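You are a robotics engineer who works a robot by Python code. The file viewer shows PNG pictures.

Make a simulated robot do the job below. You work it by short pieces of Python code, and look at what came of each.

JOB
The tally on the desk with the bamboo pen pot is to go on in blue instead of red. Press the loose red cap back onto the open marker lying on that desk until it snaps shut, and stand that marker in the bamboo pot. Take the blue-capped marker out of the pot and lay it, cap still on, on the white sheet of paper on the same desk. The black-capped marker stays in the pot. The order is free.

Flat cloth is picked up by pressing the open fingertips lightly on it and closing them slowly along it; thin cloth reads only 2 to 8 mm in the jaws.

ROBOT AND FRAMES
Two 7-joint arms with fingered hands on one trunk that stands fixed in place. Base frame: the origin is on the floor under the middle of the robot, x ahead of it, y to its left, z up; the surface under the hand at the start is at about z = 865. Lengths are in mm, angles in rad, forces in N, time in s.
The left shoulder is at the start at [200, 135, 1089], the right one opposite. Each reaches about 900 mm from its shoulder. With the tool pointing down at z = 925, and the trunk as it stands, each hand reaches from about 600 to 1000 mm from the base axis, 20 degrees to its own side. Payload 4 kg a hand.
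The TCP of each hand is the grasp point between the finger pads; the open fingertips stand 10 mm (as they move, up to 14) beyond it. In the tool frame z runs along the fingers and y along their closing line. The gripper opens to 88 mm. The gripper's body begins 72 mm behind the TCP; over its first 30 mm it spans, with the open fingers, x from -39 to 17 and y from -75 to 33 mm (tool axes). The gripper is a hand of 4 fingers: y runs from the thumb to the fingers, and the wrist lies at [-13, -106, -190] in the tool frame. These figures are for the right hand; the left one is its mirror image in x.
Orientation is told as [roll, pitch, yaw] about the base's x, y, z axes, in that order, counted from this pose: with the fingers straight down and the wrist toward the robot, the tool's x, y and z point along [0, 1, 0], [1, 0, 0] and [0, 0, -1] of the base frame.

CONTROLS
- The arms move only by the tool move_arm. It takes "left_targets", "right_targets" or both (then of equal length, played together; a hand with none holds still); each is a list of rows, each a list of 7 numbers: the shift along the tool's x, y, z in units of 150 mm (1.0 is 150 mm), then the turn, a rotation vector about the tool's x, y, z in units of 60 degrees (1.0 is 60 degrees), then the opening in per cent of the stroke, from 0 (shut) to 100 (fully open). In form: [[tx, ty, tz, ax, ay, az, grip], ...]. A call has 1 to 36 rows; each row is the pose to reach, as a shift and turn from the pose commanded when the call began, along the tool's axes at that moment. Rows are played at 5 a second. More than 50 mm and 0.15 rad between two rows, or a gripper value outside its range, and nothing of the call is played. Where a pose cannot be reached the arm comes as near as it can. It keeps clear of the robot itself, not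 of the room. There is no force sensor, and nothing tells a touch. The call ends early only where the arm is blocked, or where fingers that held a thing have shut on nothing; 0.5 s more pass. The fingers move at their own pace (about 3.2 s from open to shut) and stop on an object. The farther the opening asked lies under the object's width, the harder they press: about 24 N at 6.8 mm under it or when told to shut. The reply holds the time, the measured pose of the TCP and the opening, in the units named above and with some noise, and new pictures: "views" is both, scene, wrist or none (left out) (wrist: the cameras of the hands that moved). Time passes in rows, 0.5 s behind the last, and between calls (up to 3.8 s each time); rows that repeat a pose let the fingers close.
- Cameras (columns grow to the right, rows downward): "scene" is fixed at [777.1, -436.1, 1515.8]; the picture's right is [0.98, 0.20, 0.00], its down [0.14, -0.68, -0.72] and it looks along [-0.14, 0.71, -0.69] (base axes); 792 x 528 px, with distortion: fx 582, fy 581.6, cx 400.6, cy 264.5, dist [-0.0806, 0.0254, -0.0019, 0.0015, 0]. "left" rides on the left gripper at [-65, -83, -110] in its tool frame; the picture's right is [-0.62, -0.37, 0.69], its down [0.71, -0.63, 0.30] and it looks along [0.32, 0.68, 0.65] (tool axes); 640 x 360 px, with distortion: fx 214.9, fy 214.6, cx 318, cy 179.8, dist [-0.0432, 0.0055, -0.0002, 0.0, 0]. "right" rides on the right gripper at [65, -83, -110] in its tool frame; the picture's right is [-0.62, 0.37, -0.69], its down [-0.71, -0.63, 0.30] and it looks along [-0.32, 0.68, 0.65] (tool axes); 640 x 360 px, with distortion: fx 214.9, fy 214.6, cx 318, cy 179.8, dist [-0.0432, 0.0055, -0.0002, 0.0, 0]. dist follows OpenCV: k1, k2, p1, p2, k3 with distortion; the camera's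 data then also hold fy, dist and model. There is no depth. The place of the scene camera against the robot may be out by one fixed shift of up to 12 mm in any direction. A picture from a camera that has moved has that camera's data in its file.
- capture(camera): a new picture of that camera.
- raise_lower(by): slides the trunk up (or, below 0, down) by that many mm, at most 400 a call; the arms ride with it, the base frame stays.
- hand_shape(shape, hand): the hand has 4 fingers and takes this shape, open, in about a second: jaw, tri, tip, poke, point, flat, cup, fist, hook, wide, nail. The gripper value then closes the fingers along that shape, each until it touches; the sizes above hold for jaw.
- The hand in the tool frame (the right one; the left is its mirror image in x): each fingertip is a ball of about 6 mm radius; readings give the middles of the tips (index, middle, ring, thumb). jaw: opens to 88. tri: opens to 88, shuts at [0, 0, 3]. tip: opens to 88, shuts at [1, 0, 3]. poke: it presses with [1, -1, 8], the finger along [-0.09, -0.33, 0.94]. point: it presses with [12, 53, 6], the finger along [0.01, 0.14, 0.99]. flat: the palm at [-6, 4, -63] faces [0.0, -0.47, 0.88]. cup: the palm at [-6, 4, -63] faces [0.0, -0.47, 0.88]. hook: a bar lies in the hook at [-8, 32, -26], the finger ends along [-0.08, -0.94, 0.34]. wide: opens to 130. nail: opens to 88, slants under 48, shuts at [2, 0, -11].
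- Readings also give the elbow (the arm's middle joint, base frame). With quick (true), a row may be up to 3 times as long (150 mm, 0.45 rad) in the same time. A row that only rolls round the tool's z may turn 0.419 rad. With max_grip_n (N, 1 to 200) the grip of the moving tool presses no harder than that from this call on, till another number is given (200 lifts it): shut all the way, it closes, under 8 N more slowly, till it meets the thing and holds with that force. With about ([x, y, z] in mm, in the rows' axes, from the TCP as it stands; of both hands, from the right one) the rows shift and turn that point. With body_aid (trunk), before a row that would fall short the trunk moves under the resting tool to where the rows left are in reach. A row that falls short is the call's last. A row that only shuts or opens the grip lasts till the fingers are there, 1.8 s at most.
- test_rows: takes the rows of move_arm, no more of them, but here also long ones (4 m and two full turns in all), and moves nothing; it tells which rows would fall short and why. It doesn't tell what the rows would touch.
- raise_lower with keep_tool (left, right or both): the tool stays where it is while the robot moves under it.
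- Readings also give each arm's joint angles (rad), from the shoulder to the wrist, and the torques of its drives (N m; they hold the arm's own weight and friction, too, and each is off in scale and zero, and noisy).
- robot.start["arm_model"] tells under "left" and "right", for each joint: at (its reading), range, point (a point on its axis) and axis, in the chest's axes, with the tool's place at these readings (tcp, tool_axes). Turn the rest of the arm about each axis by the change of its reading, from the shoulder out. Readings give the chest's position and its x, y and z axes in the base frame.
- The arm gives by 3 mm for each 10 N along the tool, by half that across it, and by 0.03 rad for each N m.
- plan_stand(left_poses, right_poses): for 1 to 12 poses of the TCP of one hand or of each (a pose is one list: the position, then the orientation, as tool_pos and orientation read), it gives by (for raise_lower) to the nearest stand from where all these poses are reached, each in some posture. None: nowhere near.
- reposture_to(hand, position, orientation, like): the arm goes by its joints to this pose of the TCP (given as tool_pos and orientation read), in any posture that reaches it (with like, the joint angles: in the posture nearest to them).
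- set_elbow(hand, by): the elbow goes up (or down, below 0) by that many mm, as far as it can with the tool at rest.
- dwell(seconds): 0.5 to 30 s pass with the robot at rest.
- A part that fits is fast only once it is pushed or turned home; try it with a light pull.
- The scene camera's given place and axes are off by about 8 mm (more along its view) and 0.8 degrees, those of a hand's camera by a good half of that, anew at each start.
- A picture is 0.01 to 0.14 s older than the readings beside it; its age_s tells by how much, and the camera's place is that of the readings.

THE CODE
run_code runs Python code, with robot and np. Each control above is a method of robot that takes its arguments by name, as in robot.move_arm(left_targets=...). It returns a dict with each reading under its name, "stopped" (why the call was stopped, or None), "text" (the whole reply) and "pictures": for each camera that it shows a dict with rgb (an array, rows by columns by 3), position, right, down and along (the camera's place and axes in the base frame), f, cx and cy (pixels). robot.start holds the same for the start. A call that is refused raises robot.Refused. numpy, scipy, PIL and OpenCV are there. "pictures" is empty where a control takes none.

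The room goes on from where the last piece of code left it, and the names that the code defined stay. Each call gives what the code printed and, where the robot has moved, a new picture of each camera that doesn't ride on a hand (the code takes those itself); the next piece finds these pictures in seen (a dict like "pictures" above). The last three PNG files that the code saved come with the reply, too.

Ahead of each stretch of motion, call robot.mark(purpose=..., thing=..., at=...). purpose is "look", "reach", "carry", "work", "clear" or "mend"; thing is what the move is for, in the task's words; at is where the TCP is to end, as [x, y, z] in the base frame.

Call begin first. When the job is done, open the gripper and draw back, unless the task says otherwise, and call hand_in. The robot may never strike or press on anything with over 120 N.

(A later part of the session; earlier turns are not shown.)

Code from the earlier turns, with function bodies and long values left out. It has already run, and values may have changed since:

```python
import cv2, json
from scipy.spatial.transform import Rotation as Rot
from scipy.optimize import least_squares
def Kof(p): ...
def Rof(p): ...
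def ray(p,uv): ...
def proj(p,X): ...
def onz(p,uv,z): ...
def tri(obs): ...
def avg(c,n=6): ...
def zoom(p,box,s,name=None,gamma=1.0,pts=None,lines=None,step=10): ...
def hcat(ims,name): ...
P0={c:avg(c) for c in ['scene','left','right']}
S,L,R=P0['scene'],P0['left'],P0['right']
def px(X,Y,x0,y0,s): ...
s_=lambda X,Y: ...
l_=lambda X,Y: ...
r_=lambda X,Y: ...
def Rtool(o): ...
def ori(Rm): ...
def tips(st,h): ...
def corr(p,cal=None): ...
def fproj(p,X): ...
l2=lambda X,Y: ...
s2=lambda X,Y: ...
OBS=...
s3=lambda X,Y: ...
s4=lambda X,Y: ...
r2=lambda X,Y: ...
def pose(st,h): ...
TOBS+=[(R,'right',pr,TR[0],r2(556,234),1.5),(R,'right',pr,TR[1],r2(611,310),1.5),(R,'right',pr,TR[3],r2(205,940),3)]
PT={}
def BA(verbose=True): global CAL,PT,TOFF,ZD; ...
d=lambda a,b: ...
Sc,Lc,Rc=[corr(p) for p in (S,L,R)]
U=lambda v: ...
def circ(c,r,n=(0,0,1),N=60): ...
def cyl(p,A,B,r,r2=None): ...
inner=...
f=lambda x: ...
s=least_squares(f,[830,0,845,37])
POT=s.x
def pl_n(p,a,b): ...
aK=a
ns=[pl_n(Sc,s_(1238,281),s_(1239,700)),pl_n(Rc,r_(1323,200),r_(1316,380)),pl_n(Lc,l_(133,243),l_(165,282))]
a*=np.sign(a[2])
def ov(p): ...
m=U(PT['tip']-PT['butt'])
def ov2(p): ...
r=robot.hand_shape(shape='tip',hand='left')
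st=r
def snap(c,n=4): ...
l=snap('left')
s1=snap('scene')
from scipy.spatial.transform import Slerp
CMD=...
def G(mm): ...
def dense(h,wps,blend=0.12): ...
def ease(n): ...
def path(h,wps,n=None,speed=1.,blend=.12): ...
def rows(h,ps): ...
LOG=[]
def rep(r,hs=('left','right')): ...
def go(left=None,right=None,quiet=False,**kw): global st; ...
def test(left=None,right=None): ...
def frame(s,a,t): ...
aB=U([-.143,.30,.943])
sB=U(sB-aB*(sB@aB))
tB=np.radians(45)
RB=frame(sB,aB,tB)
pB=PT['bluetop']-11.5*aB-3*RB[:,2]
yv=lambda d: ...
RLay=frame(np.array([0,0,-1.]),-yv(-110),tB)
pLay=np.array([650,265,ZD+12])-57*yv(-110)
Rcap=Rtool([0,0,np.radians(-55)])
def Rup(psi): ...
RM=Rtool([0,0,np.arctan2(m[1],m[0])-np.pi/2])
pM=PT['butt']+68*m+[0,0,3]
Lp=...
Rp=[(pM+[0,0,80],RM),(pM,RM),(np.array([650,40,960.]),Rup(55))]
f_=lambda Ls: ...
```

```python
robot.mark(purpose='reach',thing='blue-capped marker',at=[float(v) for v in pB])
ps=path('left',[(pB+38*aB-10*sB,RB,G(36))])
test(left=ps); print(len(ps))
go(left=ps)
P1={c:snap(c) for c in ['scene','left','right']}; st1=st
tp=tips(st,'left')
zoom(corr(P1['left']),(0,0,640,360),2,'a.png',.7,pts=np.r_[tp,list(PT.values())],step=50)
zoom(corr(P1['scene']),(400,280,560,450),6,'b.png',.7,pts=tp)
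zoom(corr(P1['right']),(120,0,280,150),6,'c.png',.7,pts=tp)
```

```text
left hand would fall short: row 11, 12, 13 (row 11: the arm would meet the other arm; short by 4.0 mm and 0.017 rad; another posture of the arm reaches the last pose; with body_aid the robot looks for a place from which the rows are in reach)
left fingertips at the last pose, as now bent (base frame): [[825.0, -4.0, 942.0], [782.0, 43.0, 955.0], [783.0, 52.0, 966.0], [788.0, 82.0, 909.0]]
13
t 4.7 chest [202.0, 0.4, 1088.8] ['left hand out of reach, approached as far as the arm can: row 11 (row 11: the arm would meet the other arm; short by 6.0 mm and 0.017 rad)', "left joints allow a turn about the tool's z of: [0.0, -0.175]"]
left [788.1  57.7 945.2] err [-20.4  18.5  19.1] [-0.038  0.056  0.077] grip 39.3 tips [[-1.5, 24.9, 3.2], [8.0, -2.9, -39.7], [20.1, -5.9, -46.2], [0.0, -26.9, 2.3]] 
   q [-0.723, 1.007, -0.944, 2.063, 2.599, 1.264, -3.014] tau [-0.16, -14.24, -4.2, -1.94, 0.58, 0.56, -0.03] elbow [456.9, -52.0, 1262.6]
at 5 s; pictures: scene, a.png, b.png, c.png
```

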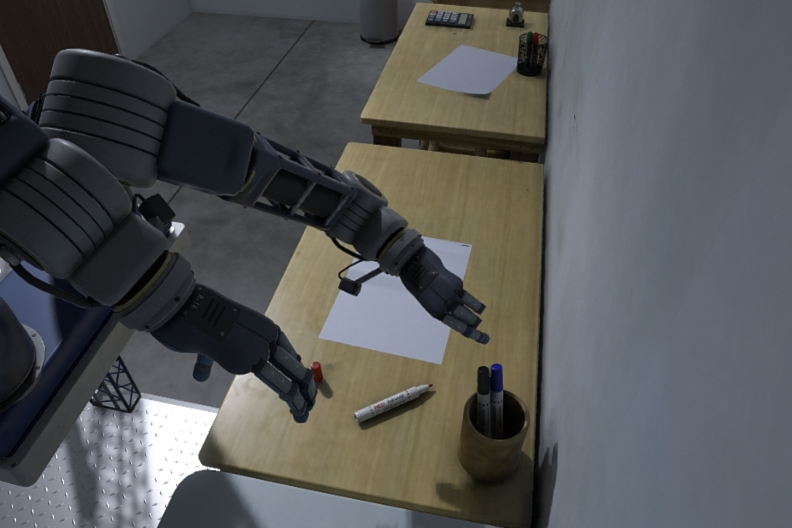

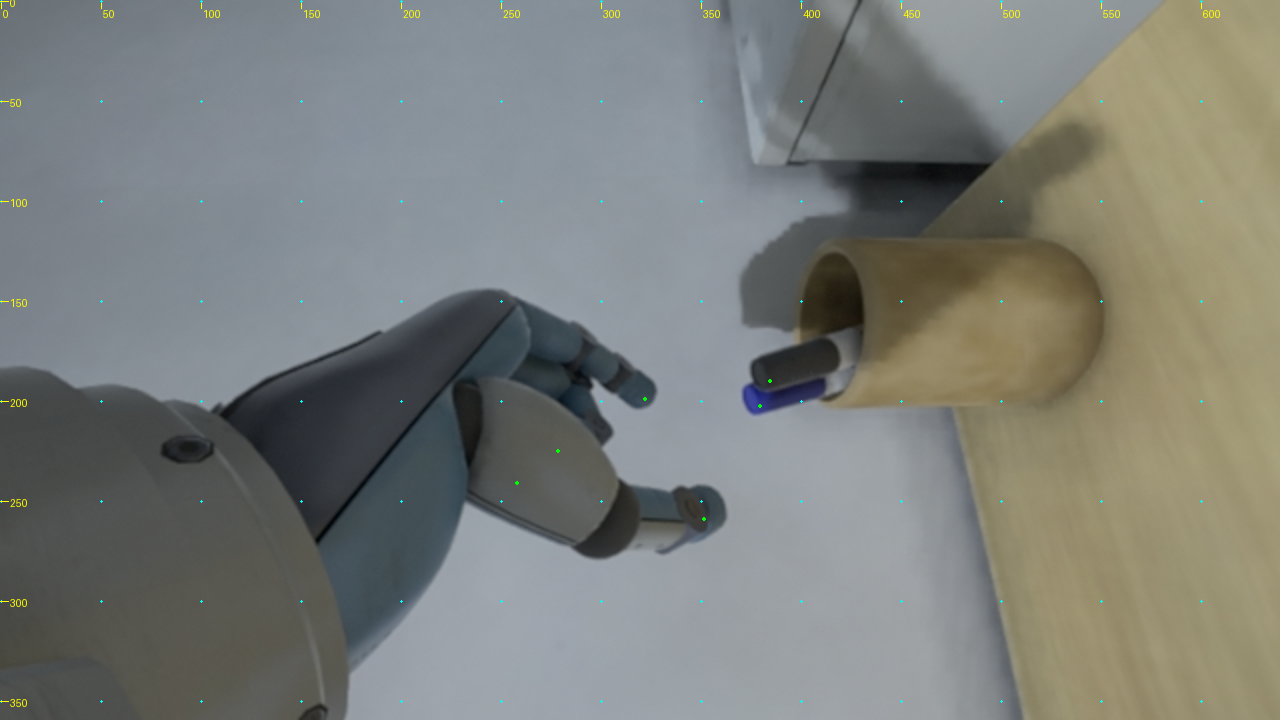

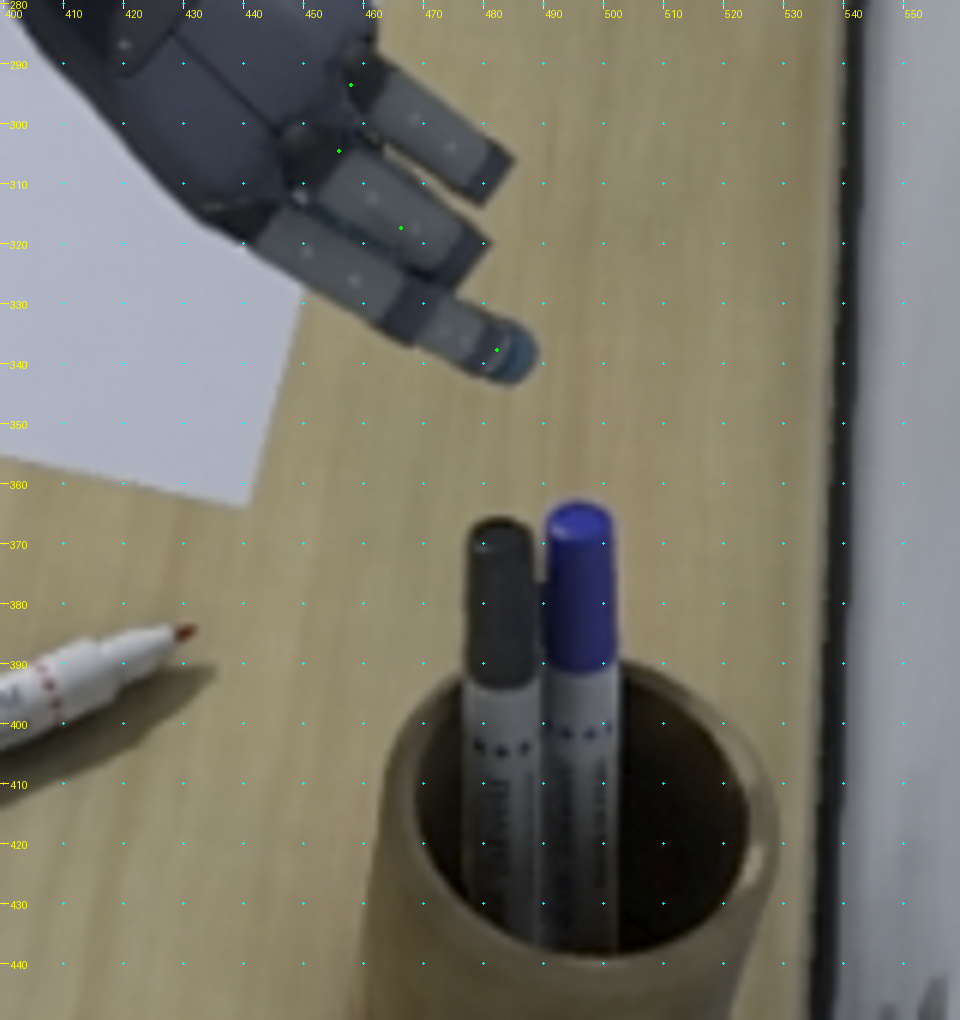

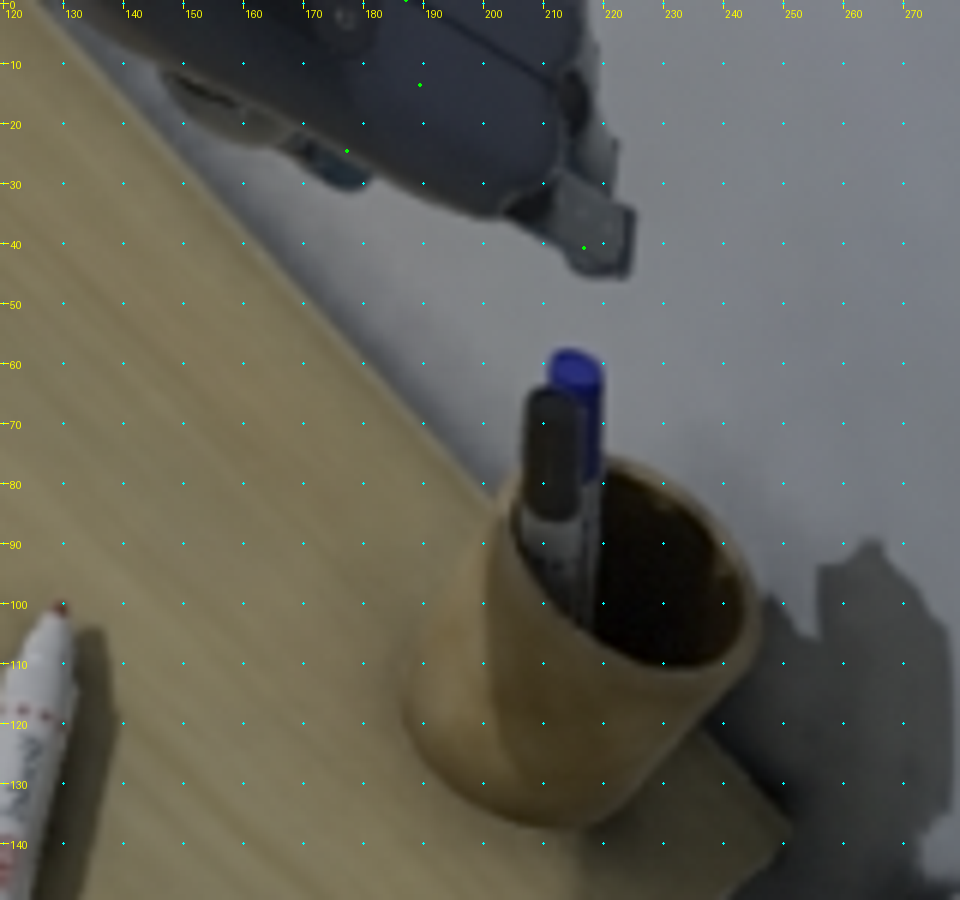

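```python
AM=robot.start['arm_model']
def FK(h,q,dz=0,full=False):
    M=AM[h];Rm=np.eye(3);t=np.zeros(3);pts=[];ax=[]
    for i in range(7):
        p=np.array(M['point'][i]);a=U(M['axis'][i]);pts.append(Rm@p+t);ax.append(Rm@a)
        Ri=cv2.Rodrigues(a*(q[i]-M['at'][i]))[0]; t=t+Rm@(p-Ri@p);Rm=Rm@Ri
    C=np.array([201.7,.6,1088.9+dz]);A=np.array(robot.start['chest axes']).T
    P_=C+A@(Rm@M['tcp']+t);R_=A@Rm@np.array(M['tool_axes']).T
    return (P_,R_,C+np.array(pts)@A.T,np.array(ax)@A.T) if full else (P_,R_)
q=st['left_joint angles'];print(FK('left',q,full=True)[:3],pose(st,'left'))
def IK(h,p,Rm,q0,dz=0,ey=None):
    q=np.array(q0,float)
    for it in range(80):
        P_,R_,pts,ax=FK(h,q,dz,True)
        e=np.r_[(p-P_)/300,Rot.from_matrix(Rm@R_.T).as_rotvec()]
        J=np.r_[np.cross(ax,P_-pts).T/300,ax.T]
        if ey is not None:
            Je=np.cross(ax,pts[3]-pts)[:,1]/300;Je[3:]=0;J=np.r_[J,[Je]];e=np.r_[e,(ey-pts[3][1])/300]
        if np.linalg.norm(e)<1e-4:break
        dq=J.T@np.linalg.solve(J@J.T+1e-4*np.eye(len(e)),e); q+=dq*min(1,.3/np.abs(dq).max())
    return q,np.linalg.norm(e),pts[3]
for nm,(p,Rm) in {'grasp':(pB,RB),'lift':(pB+110*aB,RB)}.items():
  for dz in [0,-100,-200,-300]:
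    for ey in [-50,50,150,250,350]:
        qq,e,el=IK('left',p,Rm,q,dz,ey);print(nm,dz,qq.round(2),round(e,3),el.round())
zoom(P1['left'],(280,110,460,290),7,'a.png',.7)
```

```text
(array([788.334,  58.205, 947.747]), array([[ 0.544,  0.452,  0.707],
       [ 0.56 , -0.823,  0.095],
       [ 0.625,  0.345, -0.701]]), array([[ 200.448,  135.485,  939.388],
       [ 200.453,  135.51 , 1089.388],
       [ 268.957,   74.971, 1147.127],
       [ 457.394,  -51.31 , 1263.622],
       [ 530.445,    0.462, 1201.876],
       [ 613.105,  134.431, 1052.082],
       [ 671.697,  105.031, 1027.42 ]])) (array([788.1,  57.7, 945.2]), array([[ 0.545,  0.451,  0.706],
       [ 0.557, -0.825,  0.097],
       [ 0.626,  0.341, -0.701]]))
grasp 0 [-0.65  1.16 -0.82  1.89  2.7   1.27 -3.13] 0.0 [ 487.  -50. 1211.]
grasp 0 [-0.32  0.96 -0.35  1.89  2.6   1.08 -3.5 ] 0.0 [ 504.   50. 1268.]
grasp 0 [ 0.06  0.92  0.13  1.89  2.58  0.9  -3.85] 0.0 [ 510.  150. 1277.]
grasp 0 [ 0.42  1.04  0.6   1.89  2.65  0.72 -4.27] 0.0 [ 507.  250. 1245.]
grasp 0 [ 0.73  1.38  1.1   1.89  3.    0.55 -5.08] 0.0 [ 488.  350. 1142.]
grasp -100 [-0.74  0.97 -0.98  1.93  2.52  1.19 -2.99] 0.0 [ 449.  -50. 1177.]
grasp -100 [-0.39  0.73 -0.45  1.93  2.46  0.95 -3.34] 0.0 [ 453.   50. 1235.]
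grasp -100 [ 0.08  0.69  0.15  1.93  2.5   0.74 -3.7 ] 0.0 [ 457.  150. 1245.]
grasp -100 [ 0.5   0.82  0.72  1.93  2.7   0.55 -4.21] 0.0 [ 461.  250. 1214.]
grasp -100 [ 0.78  1.19  1.23  1.93  3.3   0.48 -5.21] 0.0 [ 465.  350. 1113.]
grasp -200 [-0.85  0.83 -1.18  1.89  2.32  1.12 -2.78] 0.0 [ 408.  -50. 1121.]
grasp -200 [-0.5   0.55 -0.61  1.89  2.25  0.82 -3.09] 0.0 [ 399.   50. 1180.]
grasp -200 [ 0.11  0.49  0.19  1.89  2.31  0.56 -3.44] 0.0 [ 401.  150. 1191.]
grasp -200 [ 0.62  0.66  0.89  1.89  2.71  0.33 -4.11] 0.0 [ 411.  250. 1161.]
grasp -200 [ 0.85  1.07  1.43  1.89  3.8   0.41 -5.59] 0.0 [ 438.  350. 1059.]
grasp -300 [-0.94  0.77 -1.4   1.76  2.11  1.11 -2.5 ] 0.0 [ 379.  -50. 1044.]
grasp -300 [-0.65  0.44 -0.8   1.76  1.95  0.74 -2.72] 0.0 [ 356.   50. 1105.]
grasp -300 [ 0.15  0.34  0.24  1.76  1.88  0.41 -2.94] 0.0 [ 355.  150. 1117.]
grasp -300 [ 0.75  0.55  1.09  1.76  2.48  0.08 -3.82] 0.0 [ 373.  250. 1087.]
grasp -300 [ 0.88  1.04  1.67  1.76  4.4   0.5  -6.16] 0.0 [427. 350. 974.]
lift 0 [-0.73  1.   -1.07  1.99  2.5   1.31 -2.96] 0.0 [ 454.  -50. 1270.]
lift 0 [-0.4   0.73 -0.57  1.99  2.41  1.05 -3.3 ] 0.0 [ 450.   50. 1337.]
lift 0 [ 0.06  0.65  0.04  1.99  2.41  0.82 -3.61] 0.0 [ 447.  150. 1355.]
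lift 0 [ 0.52  0.75  0.63  1.99  2.54  0.6  -4.02] 0.0 [ 444.  250. 1332.]
lift 0 [ 0.83  1.05  1.12  1.99  3.02  0.44 -4.84] 0.0 [ 441.  350. 1255.]
lift -100 [-0.84  0.86 -1.27  1.95  2.3   1.24 -2.76] 0.0 [ 414.  -50. 1216.]
lift -100 [-0.53  0.54 -0.73  1.95  2.2   0.92 -3.05] 0.0 [ 394.   50. 1283.]
lift -100 [ 0.09  0.44  0.07  1.95  2.21  0.64 -3.34] 0.0 [ 387.  150. 1300.]
lift -100 [ 0.67  0.58  0.83  1.95  2.43  0.38 -3.82] 0.0 [ 389.  250. 1277.]
lift -100 [ 0.93  0.93  1.34  1.95  3.52  0.29 -5.22] 0.0 [ 404.  350. 1199.]
lift -200 [-0.93  0.8  -1.49  1.82  2.11  1.23 -2.5 ] 0.0 [ 386.  -50. 1140.]
lift -200 [-0.69  0.43 -0.94  1.82  1.93  0.84 -2.72] 0.0 [ 350.   50. 1208.]
lift -200 [ 0.14  0.29  0.12  1.82  1.82  0.51 -2.88] 0.0 [ 339.  150. 1224.]
lift -200 [ 0.84  0.48  1.07  1.82  1.85  0.17 -3.16] 0.0 [ 347.  250. 1200.]
lift -200 [ 1.    0.88  1.57  1.82  4.49  0.29 -6.12] 0.0 [ 382.  350. 1118.]
lift -300 [-0.92  0.82 -1.72  1.6   2.02  1.34 -2.19] 0.0 [ 387.  -50. 1039.]
lift -300 [-0.81  0.39 -1.13  1.6   1.65  0.86 -2.33] 0.0 [ 328.   50. 1117.]
lift -300 [ 0.19  0.22  0.18  1.6   1.28  0.5  -2.27] 0.0 [ 314.  150. 1133.]
lift -300 [ 0.94  0.45  1.27  1.6   0.26  0.23 -1.53] 0.0 [ 327.  250. 1109.]
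lift -300 [ 0.96  0.95  1.84  1.6   1.74 -0.6  -3.45] 0.0 [ 396.  350. 1007.]
at 5 s; pictures: a.png
```

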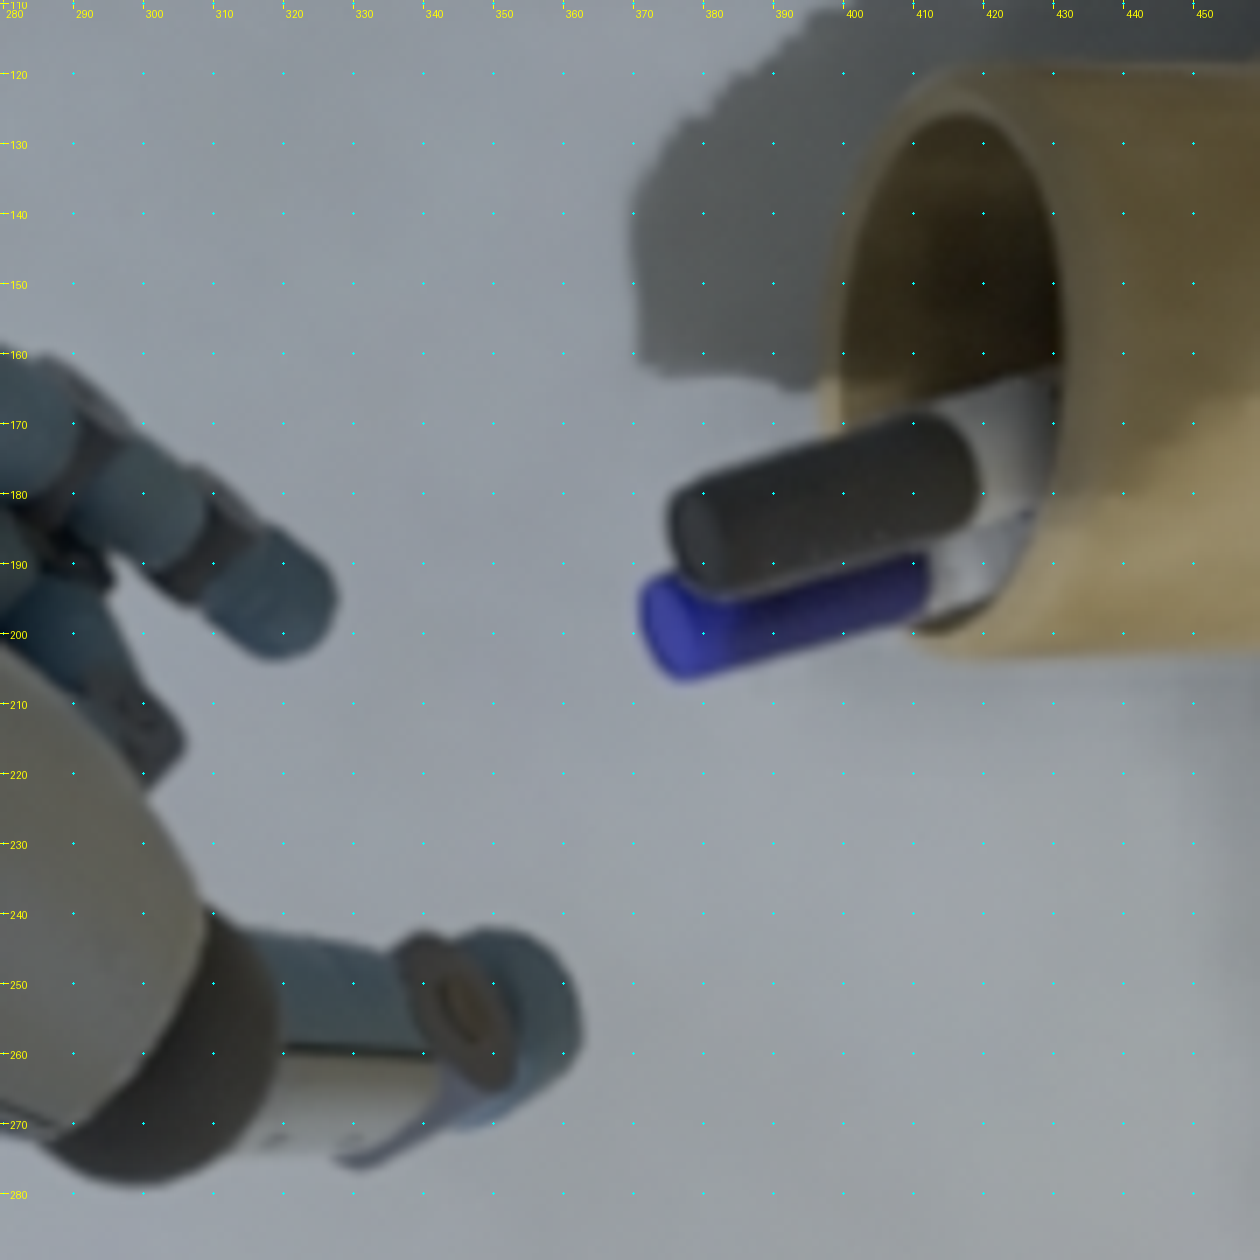

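```python
for p,s_t,h in [(P0['left'],robot.start,'left'),(P1['left'],st1,'left'),(P0['right'],robot.start,'right'),(P1['right'],st1,'right')]:
    t,Rm=pose(s_t,h);print(h,Rm.T@(p['position']-t),(Rof(p)@Rm).ravel())
def RBf(t,rot,tilt=0):
    Q=Rot.from_rotvec(aB*np.radians(rot)).as_matrix()@Rot.from_rotvec(sB*np.radians(tilt)).as_matrix()
    return Q@frame(sB,aB,np.radians(t))
for dz in [0,-150]:
 for t in [30,37,45]:
  for rot in [-15,0,15]:
    print(dz,t,rot,[IK('left',pB,RBf(t,rot),q,dz,ey)[0][4:].round(2) for ey in [0,80,150]])
 for yw in [-130,-110,-90]:
    print('lay',dz,yw,[IK('left',pLay,frame(np.array([0,0,-1.]),-yv(yw),tB),robot.start['left_joint angles'],dz,ey)[0].round(2) for ey in [150,250]])
```

```text
left [ -67.525  -84.467 -109.433] [-0.62  -0.368  0.693  0.714 -0.63   0.305  0.325  0.684  0.654]
left [ -66.806  -80.722 -109.91 ] [-0.621 -0.367  0.693  0.714 -0.631  0.305  0.325  0.683  0.654]
right [  66.509  -82.519 -109.169] [-0.62   0.367 -0.694 -0.714 -0.63   0.305 -0.326  0.684  0.652]
right [  66.509  -82.419 -109.269] [-0.62   0.367 -0.693 -0.714 -0.631  0.304 -0.326  0.684  0.653]
0 30 -15 [array([ 2.24,  1.43, -2.96]), array([ 2.03,  1.15, -3.14]), array([ 1.89,  0.92, -3.25])]
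0 30 0 [array([ 2.33,  1.19, -2.91]), array([ 2.22,  0.96, -3.13]), array([ 2.18,  0.76, -3.32])]
0 30 15 [array([ 2.47,  0.94, -2.87]), array([ 2.48,  0.76, -3.17]), array([ 2.56,  0.62, -3.48])]
0 37 -15 [array([ 2.35,  1.41, -3.13]), array([ 2.17,  1.17, -3.34]), array([ 2.06,  0.96, -3.48])]
0 37 0 [array([ 2.47,  1.16, -3.1 ]), array([ 2.4 ,  0.97, -3.36]), array([ 2.38,  0.81, -3.58])]
0 37 15 [array([ 2.65,  0.91, -3.11]), array([ 2.7 ,  0.78, -3.45]), array([ 2.8 ,  0.69, -3.77])]
0 45 -15 [array([ 2.48,  1.42, -3.32]), array([ 2.32,  1.21, -3.55]), array([ 2.23,  1.03, -3.72])]
0 45 0 [array([ 2.64,  1.18, -3.33]), array([ 2.58,  1.03, -3.61]), array([ 2.58,  0.9 , -3.85])]
0 45 15 [array([ 2.87,  0.93, -3.38]), array([ 2.92,  0.86, -3.73]), array([ 2.99,  0.82, -4.04])]
lay 0 -130 [array([-0.05,  1.95, -1.53,  1.11,  2.14,  2.41, -1.83]), array([ 0.24,  1.66, -0.99,  0.99,  1.75,  1.92, -1.65])]
lay 0 -110 [array([-0.07,  1.97, -1.46,  1.33,  2.38,  2.35, -1.53]), array([ 0.25,  1.5 , -0.79,  1.31,  1.75,  1.7 , -1.65])]
lay 0 -90 [array([-0.06,  1.91, -1.35,  1.59,  2.64,  2.05, -1.22]), array([ 0.26,  1.39, -0.67,  1.59,  1.9 ,  1.52, -1.67])]
-150 30 -15 [array([ 2.03,  1.4 , -2.72]), array([ 1.81,  1.1 , -2.84]), array([ 1.64,  0.86, -2.88])]
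-150 30 0 [array([ 2.07,  1.12, -2.62]), array([ 1.93,  0.84, -2.77]), array([ 1.85,  0.62, -2.88])]
-150 30 15 [array([ 2.12,  0.83, -2.5 ]), array([ 2.1 ,  0.58, -2.73]), array([ 2.19,  0.37, -3.01])]
-150 37 -15 [array([ 2.13,  1.35, -2.89]), array([ 1.95,  1.07, -3.04]), array([ 1.83,  0.84, -3.14])]
-150 37 0 [array([ 2.2 ,  1.05, -2.82]), array([ 2.13,  0.8 , -3.03]), array([ 2.12,  0.6 , -3.22])]
-150 37 15 [array([ 2.3 ,  0.74, -2.75]), array([ 2.39,  0.54, -3.09]), array([ 2.63,  0.39, -3.52])]
-150 45 -15 [array([ 2.26,  1.32, -3.09]), array([ 2.13,  1.07, -3.28]), array([ 2.06,  0.86, -3.43])]
-150 45 0 [array([ 2.38,  1.01, -3.07]), array([ 2.37,  0.81, -3.33]), array([ 2.43,  0.65, -3.59])]
-150 45 15 [array([ 2.57,  0.7 , -3.08]), array([ 2.75,  0.57, -3.51]), array([ 3.01,  0.5 , -3.96])]
lay -150 -130 [array([-0.03,  1.8 , -1.75,  1.29,  2.23,  2.59, -1.63]), array([ 0.26,  1.24, -0.78,  1.2 ,  1.37,  1.89, -1.61])]
lay -150 -110 [array([-0.06,  1.81, -1.69,  1.49,  2.35,  2.53, -1.4 ]), array([ 0.28,  1.11, -0.7 ,  1.49,  1.47,  1.66, -1.56])]
lay -150 -90 [array([-0.06,  1.47, -1.33,  1.76,  2.17,  2.05, -1.33]), array([ 0.31,  0.97, -0.6 ,  1.76,  1.62,  1.41, -1.54])]
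at 5 s; pictures: none, as the robot has not moved
```

```python
Sc=corr(P1['scene'])
for z in [900,930]: print([onz(Sc,uv,z).round() for uv in [(186,225),(189,245),(22,465),(27,484)]])
t1,R1=pose(st1,'left')
def onplane(p,uv,p0,n):
    o,d=ray(p,uv);return o+d*((p0-o)@n)/(d@n)
for u in [(514,160),(482,207),(492,243),(535,355),(380,55)]:
    print([ (R1.T@(onplane(Sc,px(*u,400,280,6),t1+R1[:,1]*yy,R1[:,1])-t1)).round() for yy in (22,30)])
def follow(h,q0,poses,dz,ey):
    q=np.array(q0,float);p0,R0_=FK(h,q,dz);e0=FK(h,q,dz,True)[2][3][1]
    for (p,Rm),e1 in zip(poses,ey):
        sl=Slerp([0,1],Rot.from_matrix([R0_,Rm]));Q=[]
        for u in np.linspace(0,1,15)[1:]:
            q,e,el=IK(h,p0+(p-p0)*u,sl(u).as_matrix(),q,dz,e0+(e1-e0)*u);Q.append(q)
        print('  ',h,q.round(2),'el',el.round(),'wr',FK(h,q,dz,True)[2][5].round(),'max',np.abs(Q).max(0)[3:].round(2),round(e,3));p0,R0_,e0=p,Rm,e1
for dz in [0,-200]:
    print(dz)
    follow('right',st['right_joint angles'],[(pM+[0,0,80],RM),(pM,RM),(np.array([650,20,930.]),Rup(60)),(np.array([650,20,930.]),Rup(80)),(np.array([650,20,930.]),Rup(100))],dz,[-120,-120,-220,-220,-220])
    follow('left',st['left_joint angles'],[(pB,RBf(42,0)),(pB+110*aB,RBf(42,0)),(pLay,frame(np.array([0,0,-1.]),-yv(-93),np.radians(42))),(PT['captop'],Rcap),(np.array([650,20,990.]),Rcap),(np.array([843,-15,1010.]),Rcap),(np.array([843,-15,895.]),Rcap)],dz,[20,20,280,200,200,180,180])
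```

```text
[array([305., 217., 900.]), array([332., 173., 900.]), array([ 307., -215.,  900.]), array([ 327., -234.,  900.])]
[array([329., 186., 930.]), array([354., 143., 930.]), array([ 331., -225.,  930.]), array([ 350., -243.,  930.])]
[array([ 31.,  22., -23.]), array([ 32.,  30., -29.])]
[array([ 20.,  22., -22.]), array([ 21.,  30., -28.])]
[array([ 15.,  22., -14.]), array([ 16.,  30., -20.])]
[array([ 2., 22., 14.]), array([ 3., 30.,  7.])]
[array([ 31.,  22., -65.]), array([ 32.,  30., -70.])]
0
   right [ 0.04  1.14  0.9   1.75 -1.63  1.38  2.51] el [ 538. -120. 1220.] wr [ 615.  128. 1030.] max [2.32 1.63 1.38 2.51] 0.0
   right [ 0.04  1.35  0.89  1.68 -1.8   1.4   2.58] el [ 558. -120. 1147.] wr [615. 128. 950.] max [1.74 1.8  1.4  2.58] 0.0
   right [ 0.3   1.16  0.44  2.4  -3.62  1.72  4.19] el [ 533. -220. 1204.] wr [463. -91. 917.] max [2.42 3.62 1.72 4.19] 0.0
   right [ 0.29  1.07  0.25  2.27 -4.03  1.51  4.44] el [ 523. -220. 1231.] wr [ 513. -149.  917.] max [2.4  4.03 1.7  4.44] 0.0
   right [ 0.28  1.06  0.16  2.05 -4.44  1.42  4.71] el [ 522. -220. 1232.] wr [ 579. -185.  917.] max [2.25 4.44 1.5  4.71] 0.0
   left [-0.43  1.   -0.52  1.87  2.56  1.12 -3.32] el [ 500.   20. 1257.] wr [655. 122. 995.] max [2.05 2.6  1.25 3.32] 0.0
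   left [-0.52  0.79 -0.75  1.97  2.36  1.13 -3.12] el [ 452.   20. 1323.] wr [ 639.  155. 1098.] max [1.97 2.54 1.13 3.3 ] 0.0
   left [ 0.36  1.37 -0.55  1.52  1.77  1.47 -1.65] el [ 530.  280. 1132.] wr [572. 473. 878.] max [1.99 2.32 1.47 3.04] 0.0
   left [ 0.24  0.87  0.15  2.35  2.22  0.59 -3.36] el [ 493.  200. 1293.] wr [510. 165. 974.] max [2.35 2.22 1.42 3.36] 0.0
   left [ 0.46  0.47  0.63  2.08  0.74  0.34 -1.56] el [ 379.  200. 1398.] wr [ 600.  114. 1180.] max [2.35 2.2  0.55 3.31] 0.0
   left [ 0.22  0.9   0.61  1.19  0.03  0.7  -0.89] el [ 500.  180. 1288.] wr [ 793.   79. 1200.] max [2.03 0.68 0.7  1.5 ] 0.0
   left [ 0.19  1.06  0.54  1.25  0.11  0.5  -1.05] el [ 528.  180. 1238.] wr [ 793.   79. 1085.] max [1.25 0.11 0.68 1.05] 0.0
-200
   right [-3.08 -0.7  -2.21  1.68 -1.22  1.4   2.16] el [ 450. -120. 1152.] wr [ 615.  128. 1030.] max [2.29 1.22 1.4  2.16] 0.0
   right [-3.09 -0.85 -2.23  1.75 -1.37  1.36  2.32] el [ 487. -120. 1110.] wr [615. 128. 950.] max [1.75 1.37 1.4  2.32] 0.0
   right [-2.53 -0.48 -2.26  2.56 -3.34  1.25  4.4 ] el [ 371. -220. 1197.] wr [463. -91. 917.] max [2.56 3.34 1.25 4.4 ] 0.0
   right [-2.57 -0.47 -2.54  2.41 -3.97  1.15  4.77] el [ 371. -220. 1197.] wr [ 513. -149.  917.] max [2.56 3.97 1.24 4.77] 0.0
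   right [-2.66 -0.54 -2.73  2.18 -4.47  1.24  5.1 ] el [ 398. -220. 1181.] wr [ 579. -185.  917.] max [2.4  4.47 1.24 5.1 ] 0.0
   left [-0.63  0.63 -0.82  1.86  2.18  0.92 -2.9 ] el [ 403.   20. 1167.] wr [655. 122. 995.] max [2.06 2.57 1.24 3.02] 0.0
   left [-0.79  0.53 -1.14  1.78  1.91  0.99 -2.57] el [ 363.   20. 1192.] wr [ 639.  155. 1098.] max [1.86 2.16 0.99 2.87] 0.0
   left [ 0.47  0.83 -0.38  1.71  1.4   1.33 -1.42] el [ 452.  280. 1106.] wr [572. 473. 878.] max [1.9  1.87 1.33 2.5 ] 0.0
   left [ 0.69  0.28  0.66  2.38  1.15  0.41 -2.08] el [ 315.  200. 1227.] wr [510. 165. 974.] max [2.38 1.36 1.28 2.08] 0.0
   left [ 0.9   0.26  1.15  1.75  0.27  0.83 -0.92] el [ 294.  200. 1233.] wr [ 600.  114. 1180.] max [2.35 1.03 0.83 1.94] 0.0
   left [ 0.26  1.06  1.55  0.64 -0.93  1.38 -0.46] el [ 524.  181. 1046.] wr [ 792.   89. 1199.] max [1.7  0.93 1.38 0.91] 0.044
   left [ 0.24  0.85  0.72  1.05 -0.09  0.89 -0.77] el [ 488.  180. 1105.] wr [ 793.   79. 1085.] max [1.05 0.96 1.38 0.77] 0.0
at 5 s; pictures: none, as the robot has not moved
```

```python
robot.mark(purpose='reach',thing='blue-capped marker',at=[float(v) for v in pB])
r=robot.raise_lower(by=-200,keep_tool='both');print(r['text']);st=r
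def sync(h,g=None):
    p,Rm=pose(st,h);CMD[h]=[p,Rm,CMD[h][2] if g is None else g]
sync('left');sync('right')
P2={c:snap(c) for c in ['scene','left','right']}; st2=st
for h in ['left','right']:
    t,Rm=pose(st,h);print(h,Rm.T@(P2[h]['position']-t))
zoom(P2['left'],(280,110,460,290),7,'a.png',.7)
```

```text
time_s: 5.5
left_tool_pos: [788.2, 57.7, 945.6]
left_orientation: [0.729, -0.348, -1.07]
left_grip_width: 39.3
left_shape: tip
left_fingertips: [[-1.5, 24.9, 3.2], [8.0, -2.9, -39.7], [20.1, -5.9, -46.2], [0.0, -26.9, 2.3]]
left_joint angles: [-0.726, 0.998, -0.949, 2.065, 2.59, 1.258, -3.011]
left_joint torques: [0.1, -14.0, -4.28, -1.73, 0.71, 0.59, -0.05]
left_elbow: [457.1, -50.8, 1261.7]
right_tool_pos: [602.4, -161.2, 1078.6]
right_orientation: [0.001, 0.002, -0.002]
right_grip_width: 87.6
right_shape: jaw
right_fingertips: [[5.7, 49.9, 1.3], [-8.4, 50.7, 3.2], [-23.3, 50.2, -0.5], [-0.2, -50.2, 0.7]]
right_joint angles: [0.079, -0.024, -0.051, 2.288, 0.312, 0.248, -0.407]
right_joint torques: [-0.24, -6.61, -0.28, -5.66, 0.09, -0.49, -0.01]
right_elbow: [228.2, -138.6, 1446.1]
right hand out of reach, approached as far as the arm can: row 1
trunk travel left (down, up): [-539.0, 231.0]
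chest position: [201.8, -0.4, 1084.8]
chest axes: [[1.0, 0.0, -0.0014], [0.0, 1.0, 0.0002], [0.0014, -0.0002, 1.0]]
left [ -66.862  -80.639 -109.919]
right [  66.345  -82.551 -109.169]
at 5 s; pictures: scene, a.png
```

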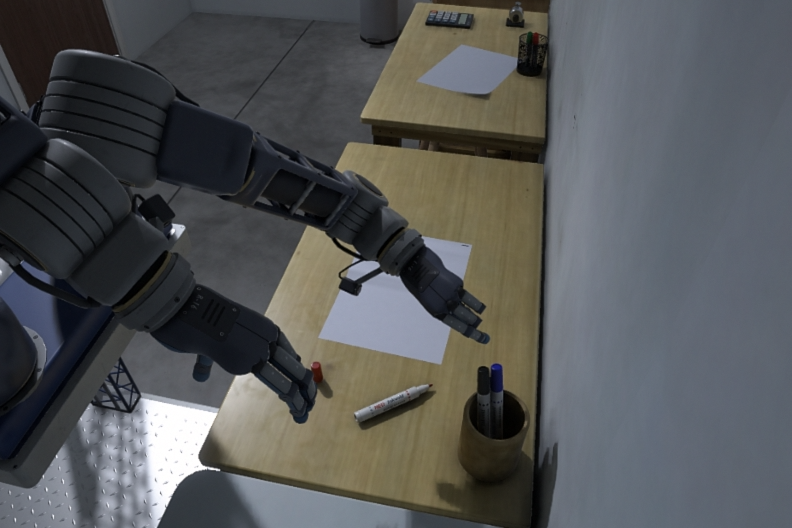

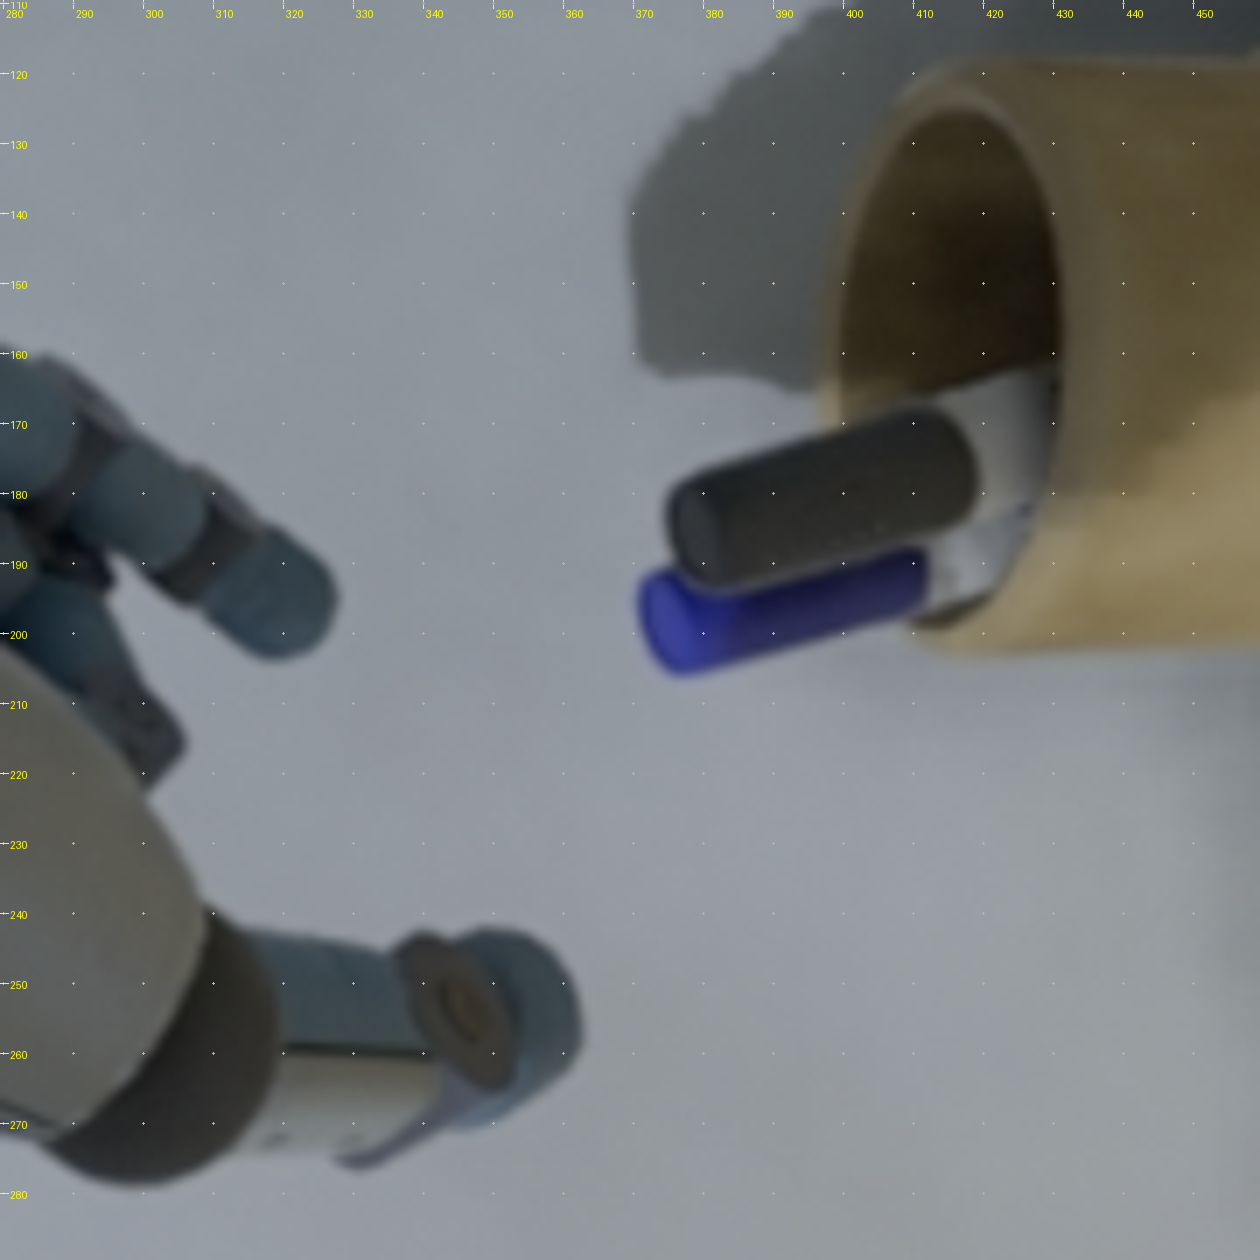

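```python
r=robot.raise_lower(by=-160,keep_tool='left');print(r['text']);st=r
sync('left');sync('right')
P2={c:snap(c) for c in ['scene','left','right']}; st2=st
for h in ['left','right']:
    t,Rm=pose(st,h);print(h,Rm.T@(P2[h]['position']-t))
zoom(P2['left'],(280,110,460,290),7,'a.png',.7)
zoom(corr(P2['right']),(0,0,640,360),2,'b.png',.7,pts=list(PT.values()),step=50)
```

```text
time_s: 8.3
left_tool_pos: [788.5, 57.8, 946.2]
left_orientation: [0.729, -0.348, -1.07]
left_grip_width: 39.3
left_shape: tip
left_fingertips: [[-1.5, 24.9, 3.2], [8.0, -2.9, -39.7], [20.1, -5.9, -46.2], [0.0, -26.9, 2.3]]
left_joint angles: [-0.876, 0.646, -1.168, 1.998, 2.206, 1.005, -2.772]
left_joint torques: [-0.41, -11.42, -3.96, -4.18, 0.61, 0.28, 0.03]
left_elbow: [372.9, -21.0, 1200.9]
right_tool_pos: [602.3, -162.0, 919.7]
right_orientation: [0.001, 0.004, 0.0]
right_grip_width: 87.6
right_shape: jaw
right_fingertips: [[5.7, 49.9, 1.3], [-8.4, 50.7, 3.2], [-23.3, 50.2, -0.5], [-0.2, -50.2, 0.7]]
right_joint angles: [0.072, -0.024, -0.058, 2.288, 0.312, 0.25, -0.407]
right_joint torques: [0.11, -7.71, 0.09, -6.22, 0.1, -0.33, -0.01]
right_elbow: [228.0, -138.9, 1285.7]
trunk travel left (down, up): [-379.0, 391.0]
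chest position: [201.3, -0.2, 923.1]
chest axes: [[1.0, 0.0, -0.0014], [0.0, 1.0, 0.0002], [0.0014, -0.0002, 1.0]]
left [ -65.579  -82.531 -110.692]
right [  66.608  -82.034 -108.306]
at 8 s; pictures: scene, a.png, b.png
```

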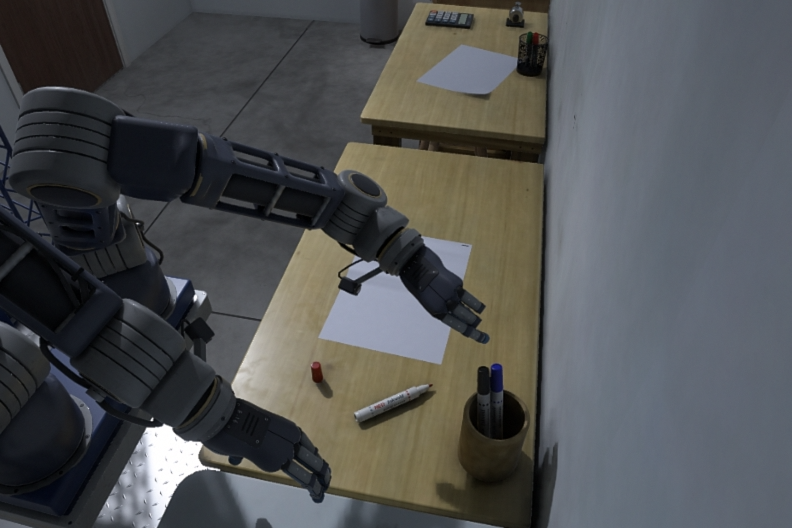

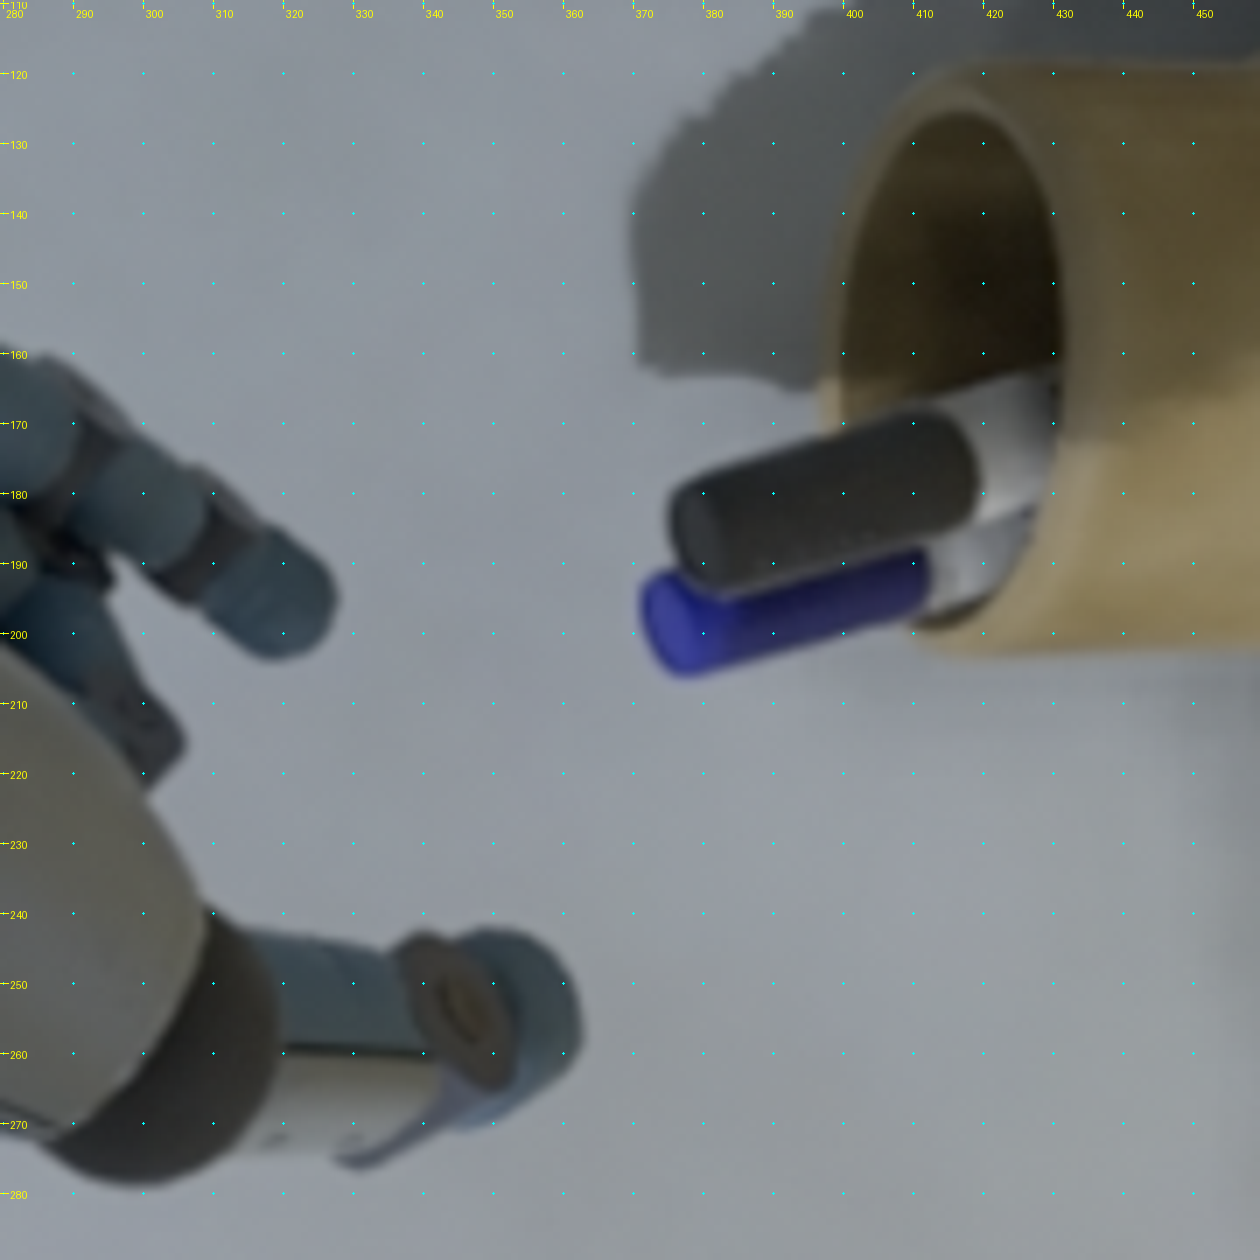

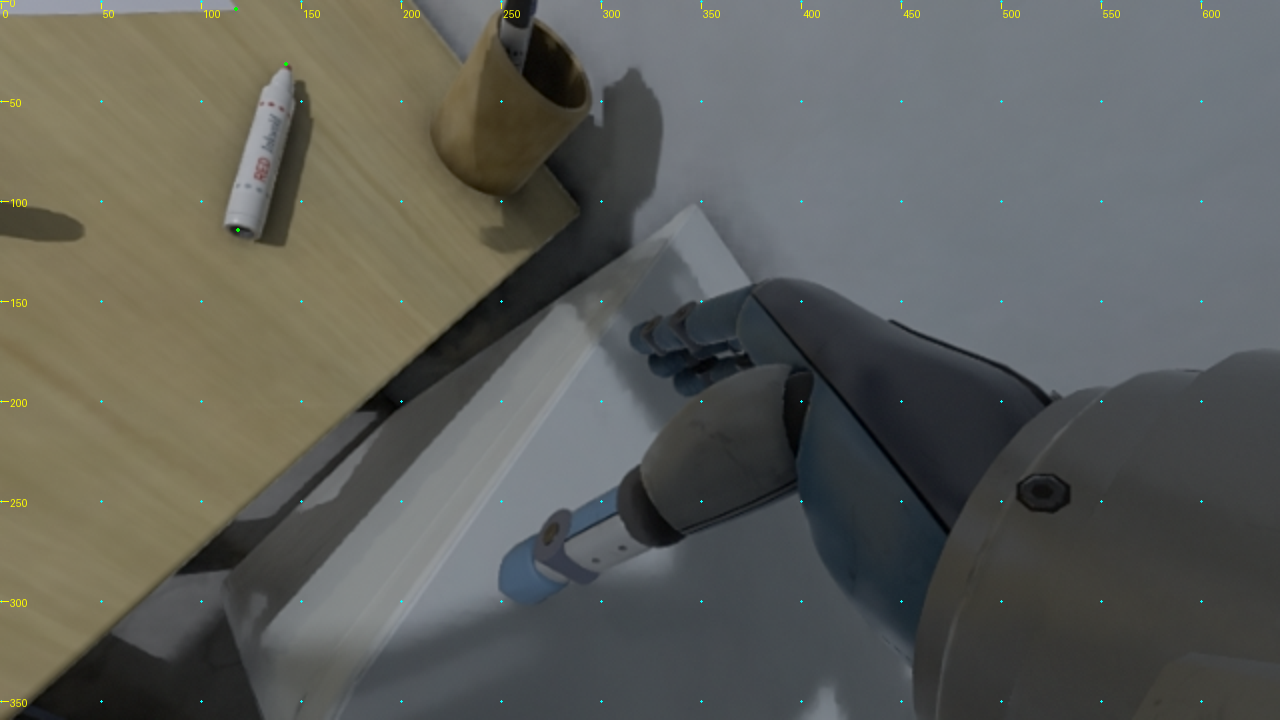

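```python
MOUNT={'left':np.array([-65,-83,-110.]),'right':np.array([65,-83,-110.])}
def fixp(p,s_t):
    if p['cam']!='scene':
        t,Rm=pose(s_t,p['cam']);p['position']=t+Rm@MOUNT[p['cam']]
    return p
for Pk,s_t in [(P0,robot.start),(P1,st1),(P2,st2)]:
    for c in Pk: fixp(Pk[c],s_t)
def snap(c,n=4):
    p=avg(c,n);p['cam']=c;return fixp(p,st)
l3=lambda X,Y:px(X,Y,280,110,7)
OBS+=[(P2['left'],'bluetop',l3(668,622),.7),(P2['left'],'blacktop',l3(697,535),.7)]
p2=pose(st2,'left');ft=np.array(st2['left_fingertips'])
TOBS+=[(P2['left'],'left',p2,ft[0],l3(277,595),1.),(P2['left'],'left',p2,ft[3],l3(497,1015),2.),(P1['scene'],'left',pose(st1,'left'),ft[0],px(508,353,400,280,6),.7)]
BA()
zoom(corr(P2['right']),(90,0,310,130),7,'a.png',.7)
zoom(corr(P2['scene']),(210,350,350,510),7,'b.png',.7,pts=tips(st2,'right'))
```

```text
cost 8.920177700811102 ZD 751.6935970333744 2.2261523346401213 toff [ 0.901 -0.426  0.878]
scene [ 7.994  2.066 13.088 -1.467 -9.024  0.219] [2.956 2.838 2.284 3.915 3.97  2.886]
left [-0.693  0.104  0.761 -4.609  1.733  1.374] [1.437 0.987 1.607 3.848 3.606 3.144]
right [ 3.31   1.696 -0.024  2.218  0.981 -0.174] [1.582 1.392 1.964 4.197 4.237 3.392]
blacktop [805.9  28.  900.9] [1.4 0.9 1.2]
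bluetop [821.6  34.7 901. ] [1.5 0.9 1.2]
butt [635.8  10.3 760.6] [1.5 1.3 2.3]
captop [559.9  71.  786.8] [1.4 1.5 2.6]
paperFL [762.7 429.7 754.8] [2.2 2.9 3.8]
paperFR [744.6 135.7 752.1] [1.7 1.4 2.2]
paperNL [554.1 441.4 755.2] [2.1 3.2 4.5]
paperNR [535.7 149.9 752.1] [1.6 1.5 2.3]
spot [570.9  97.  751.8] [1.7 1.6 2.3]
staple [749.7 424.7 753.8] [2.2 2.9 3.8]
tip [737.3  90.2 760.6] [1.7 1.5 2.3]
at 8 s; pictures: a.png, b.png
```

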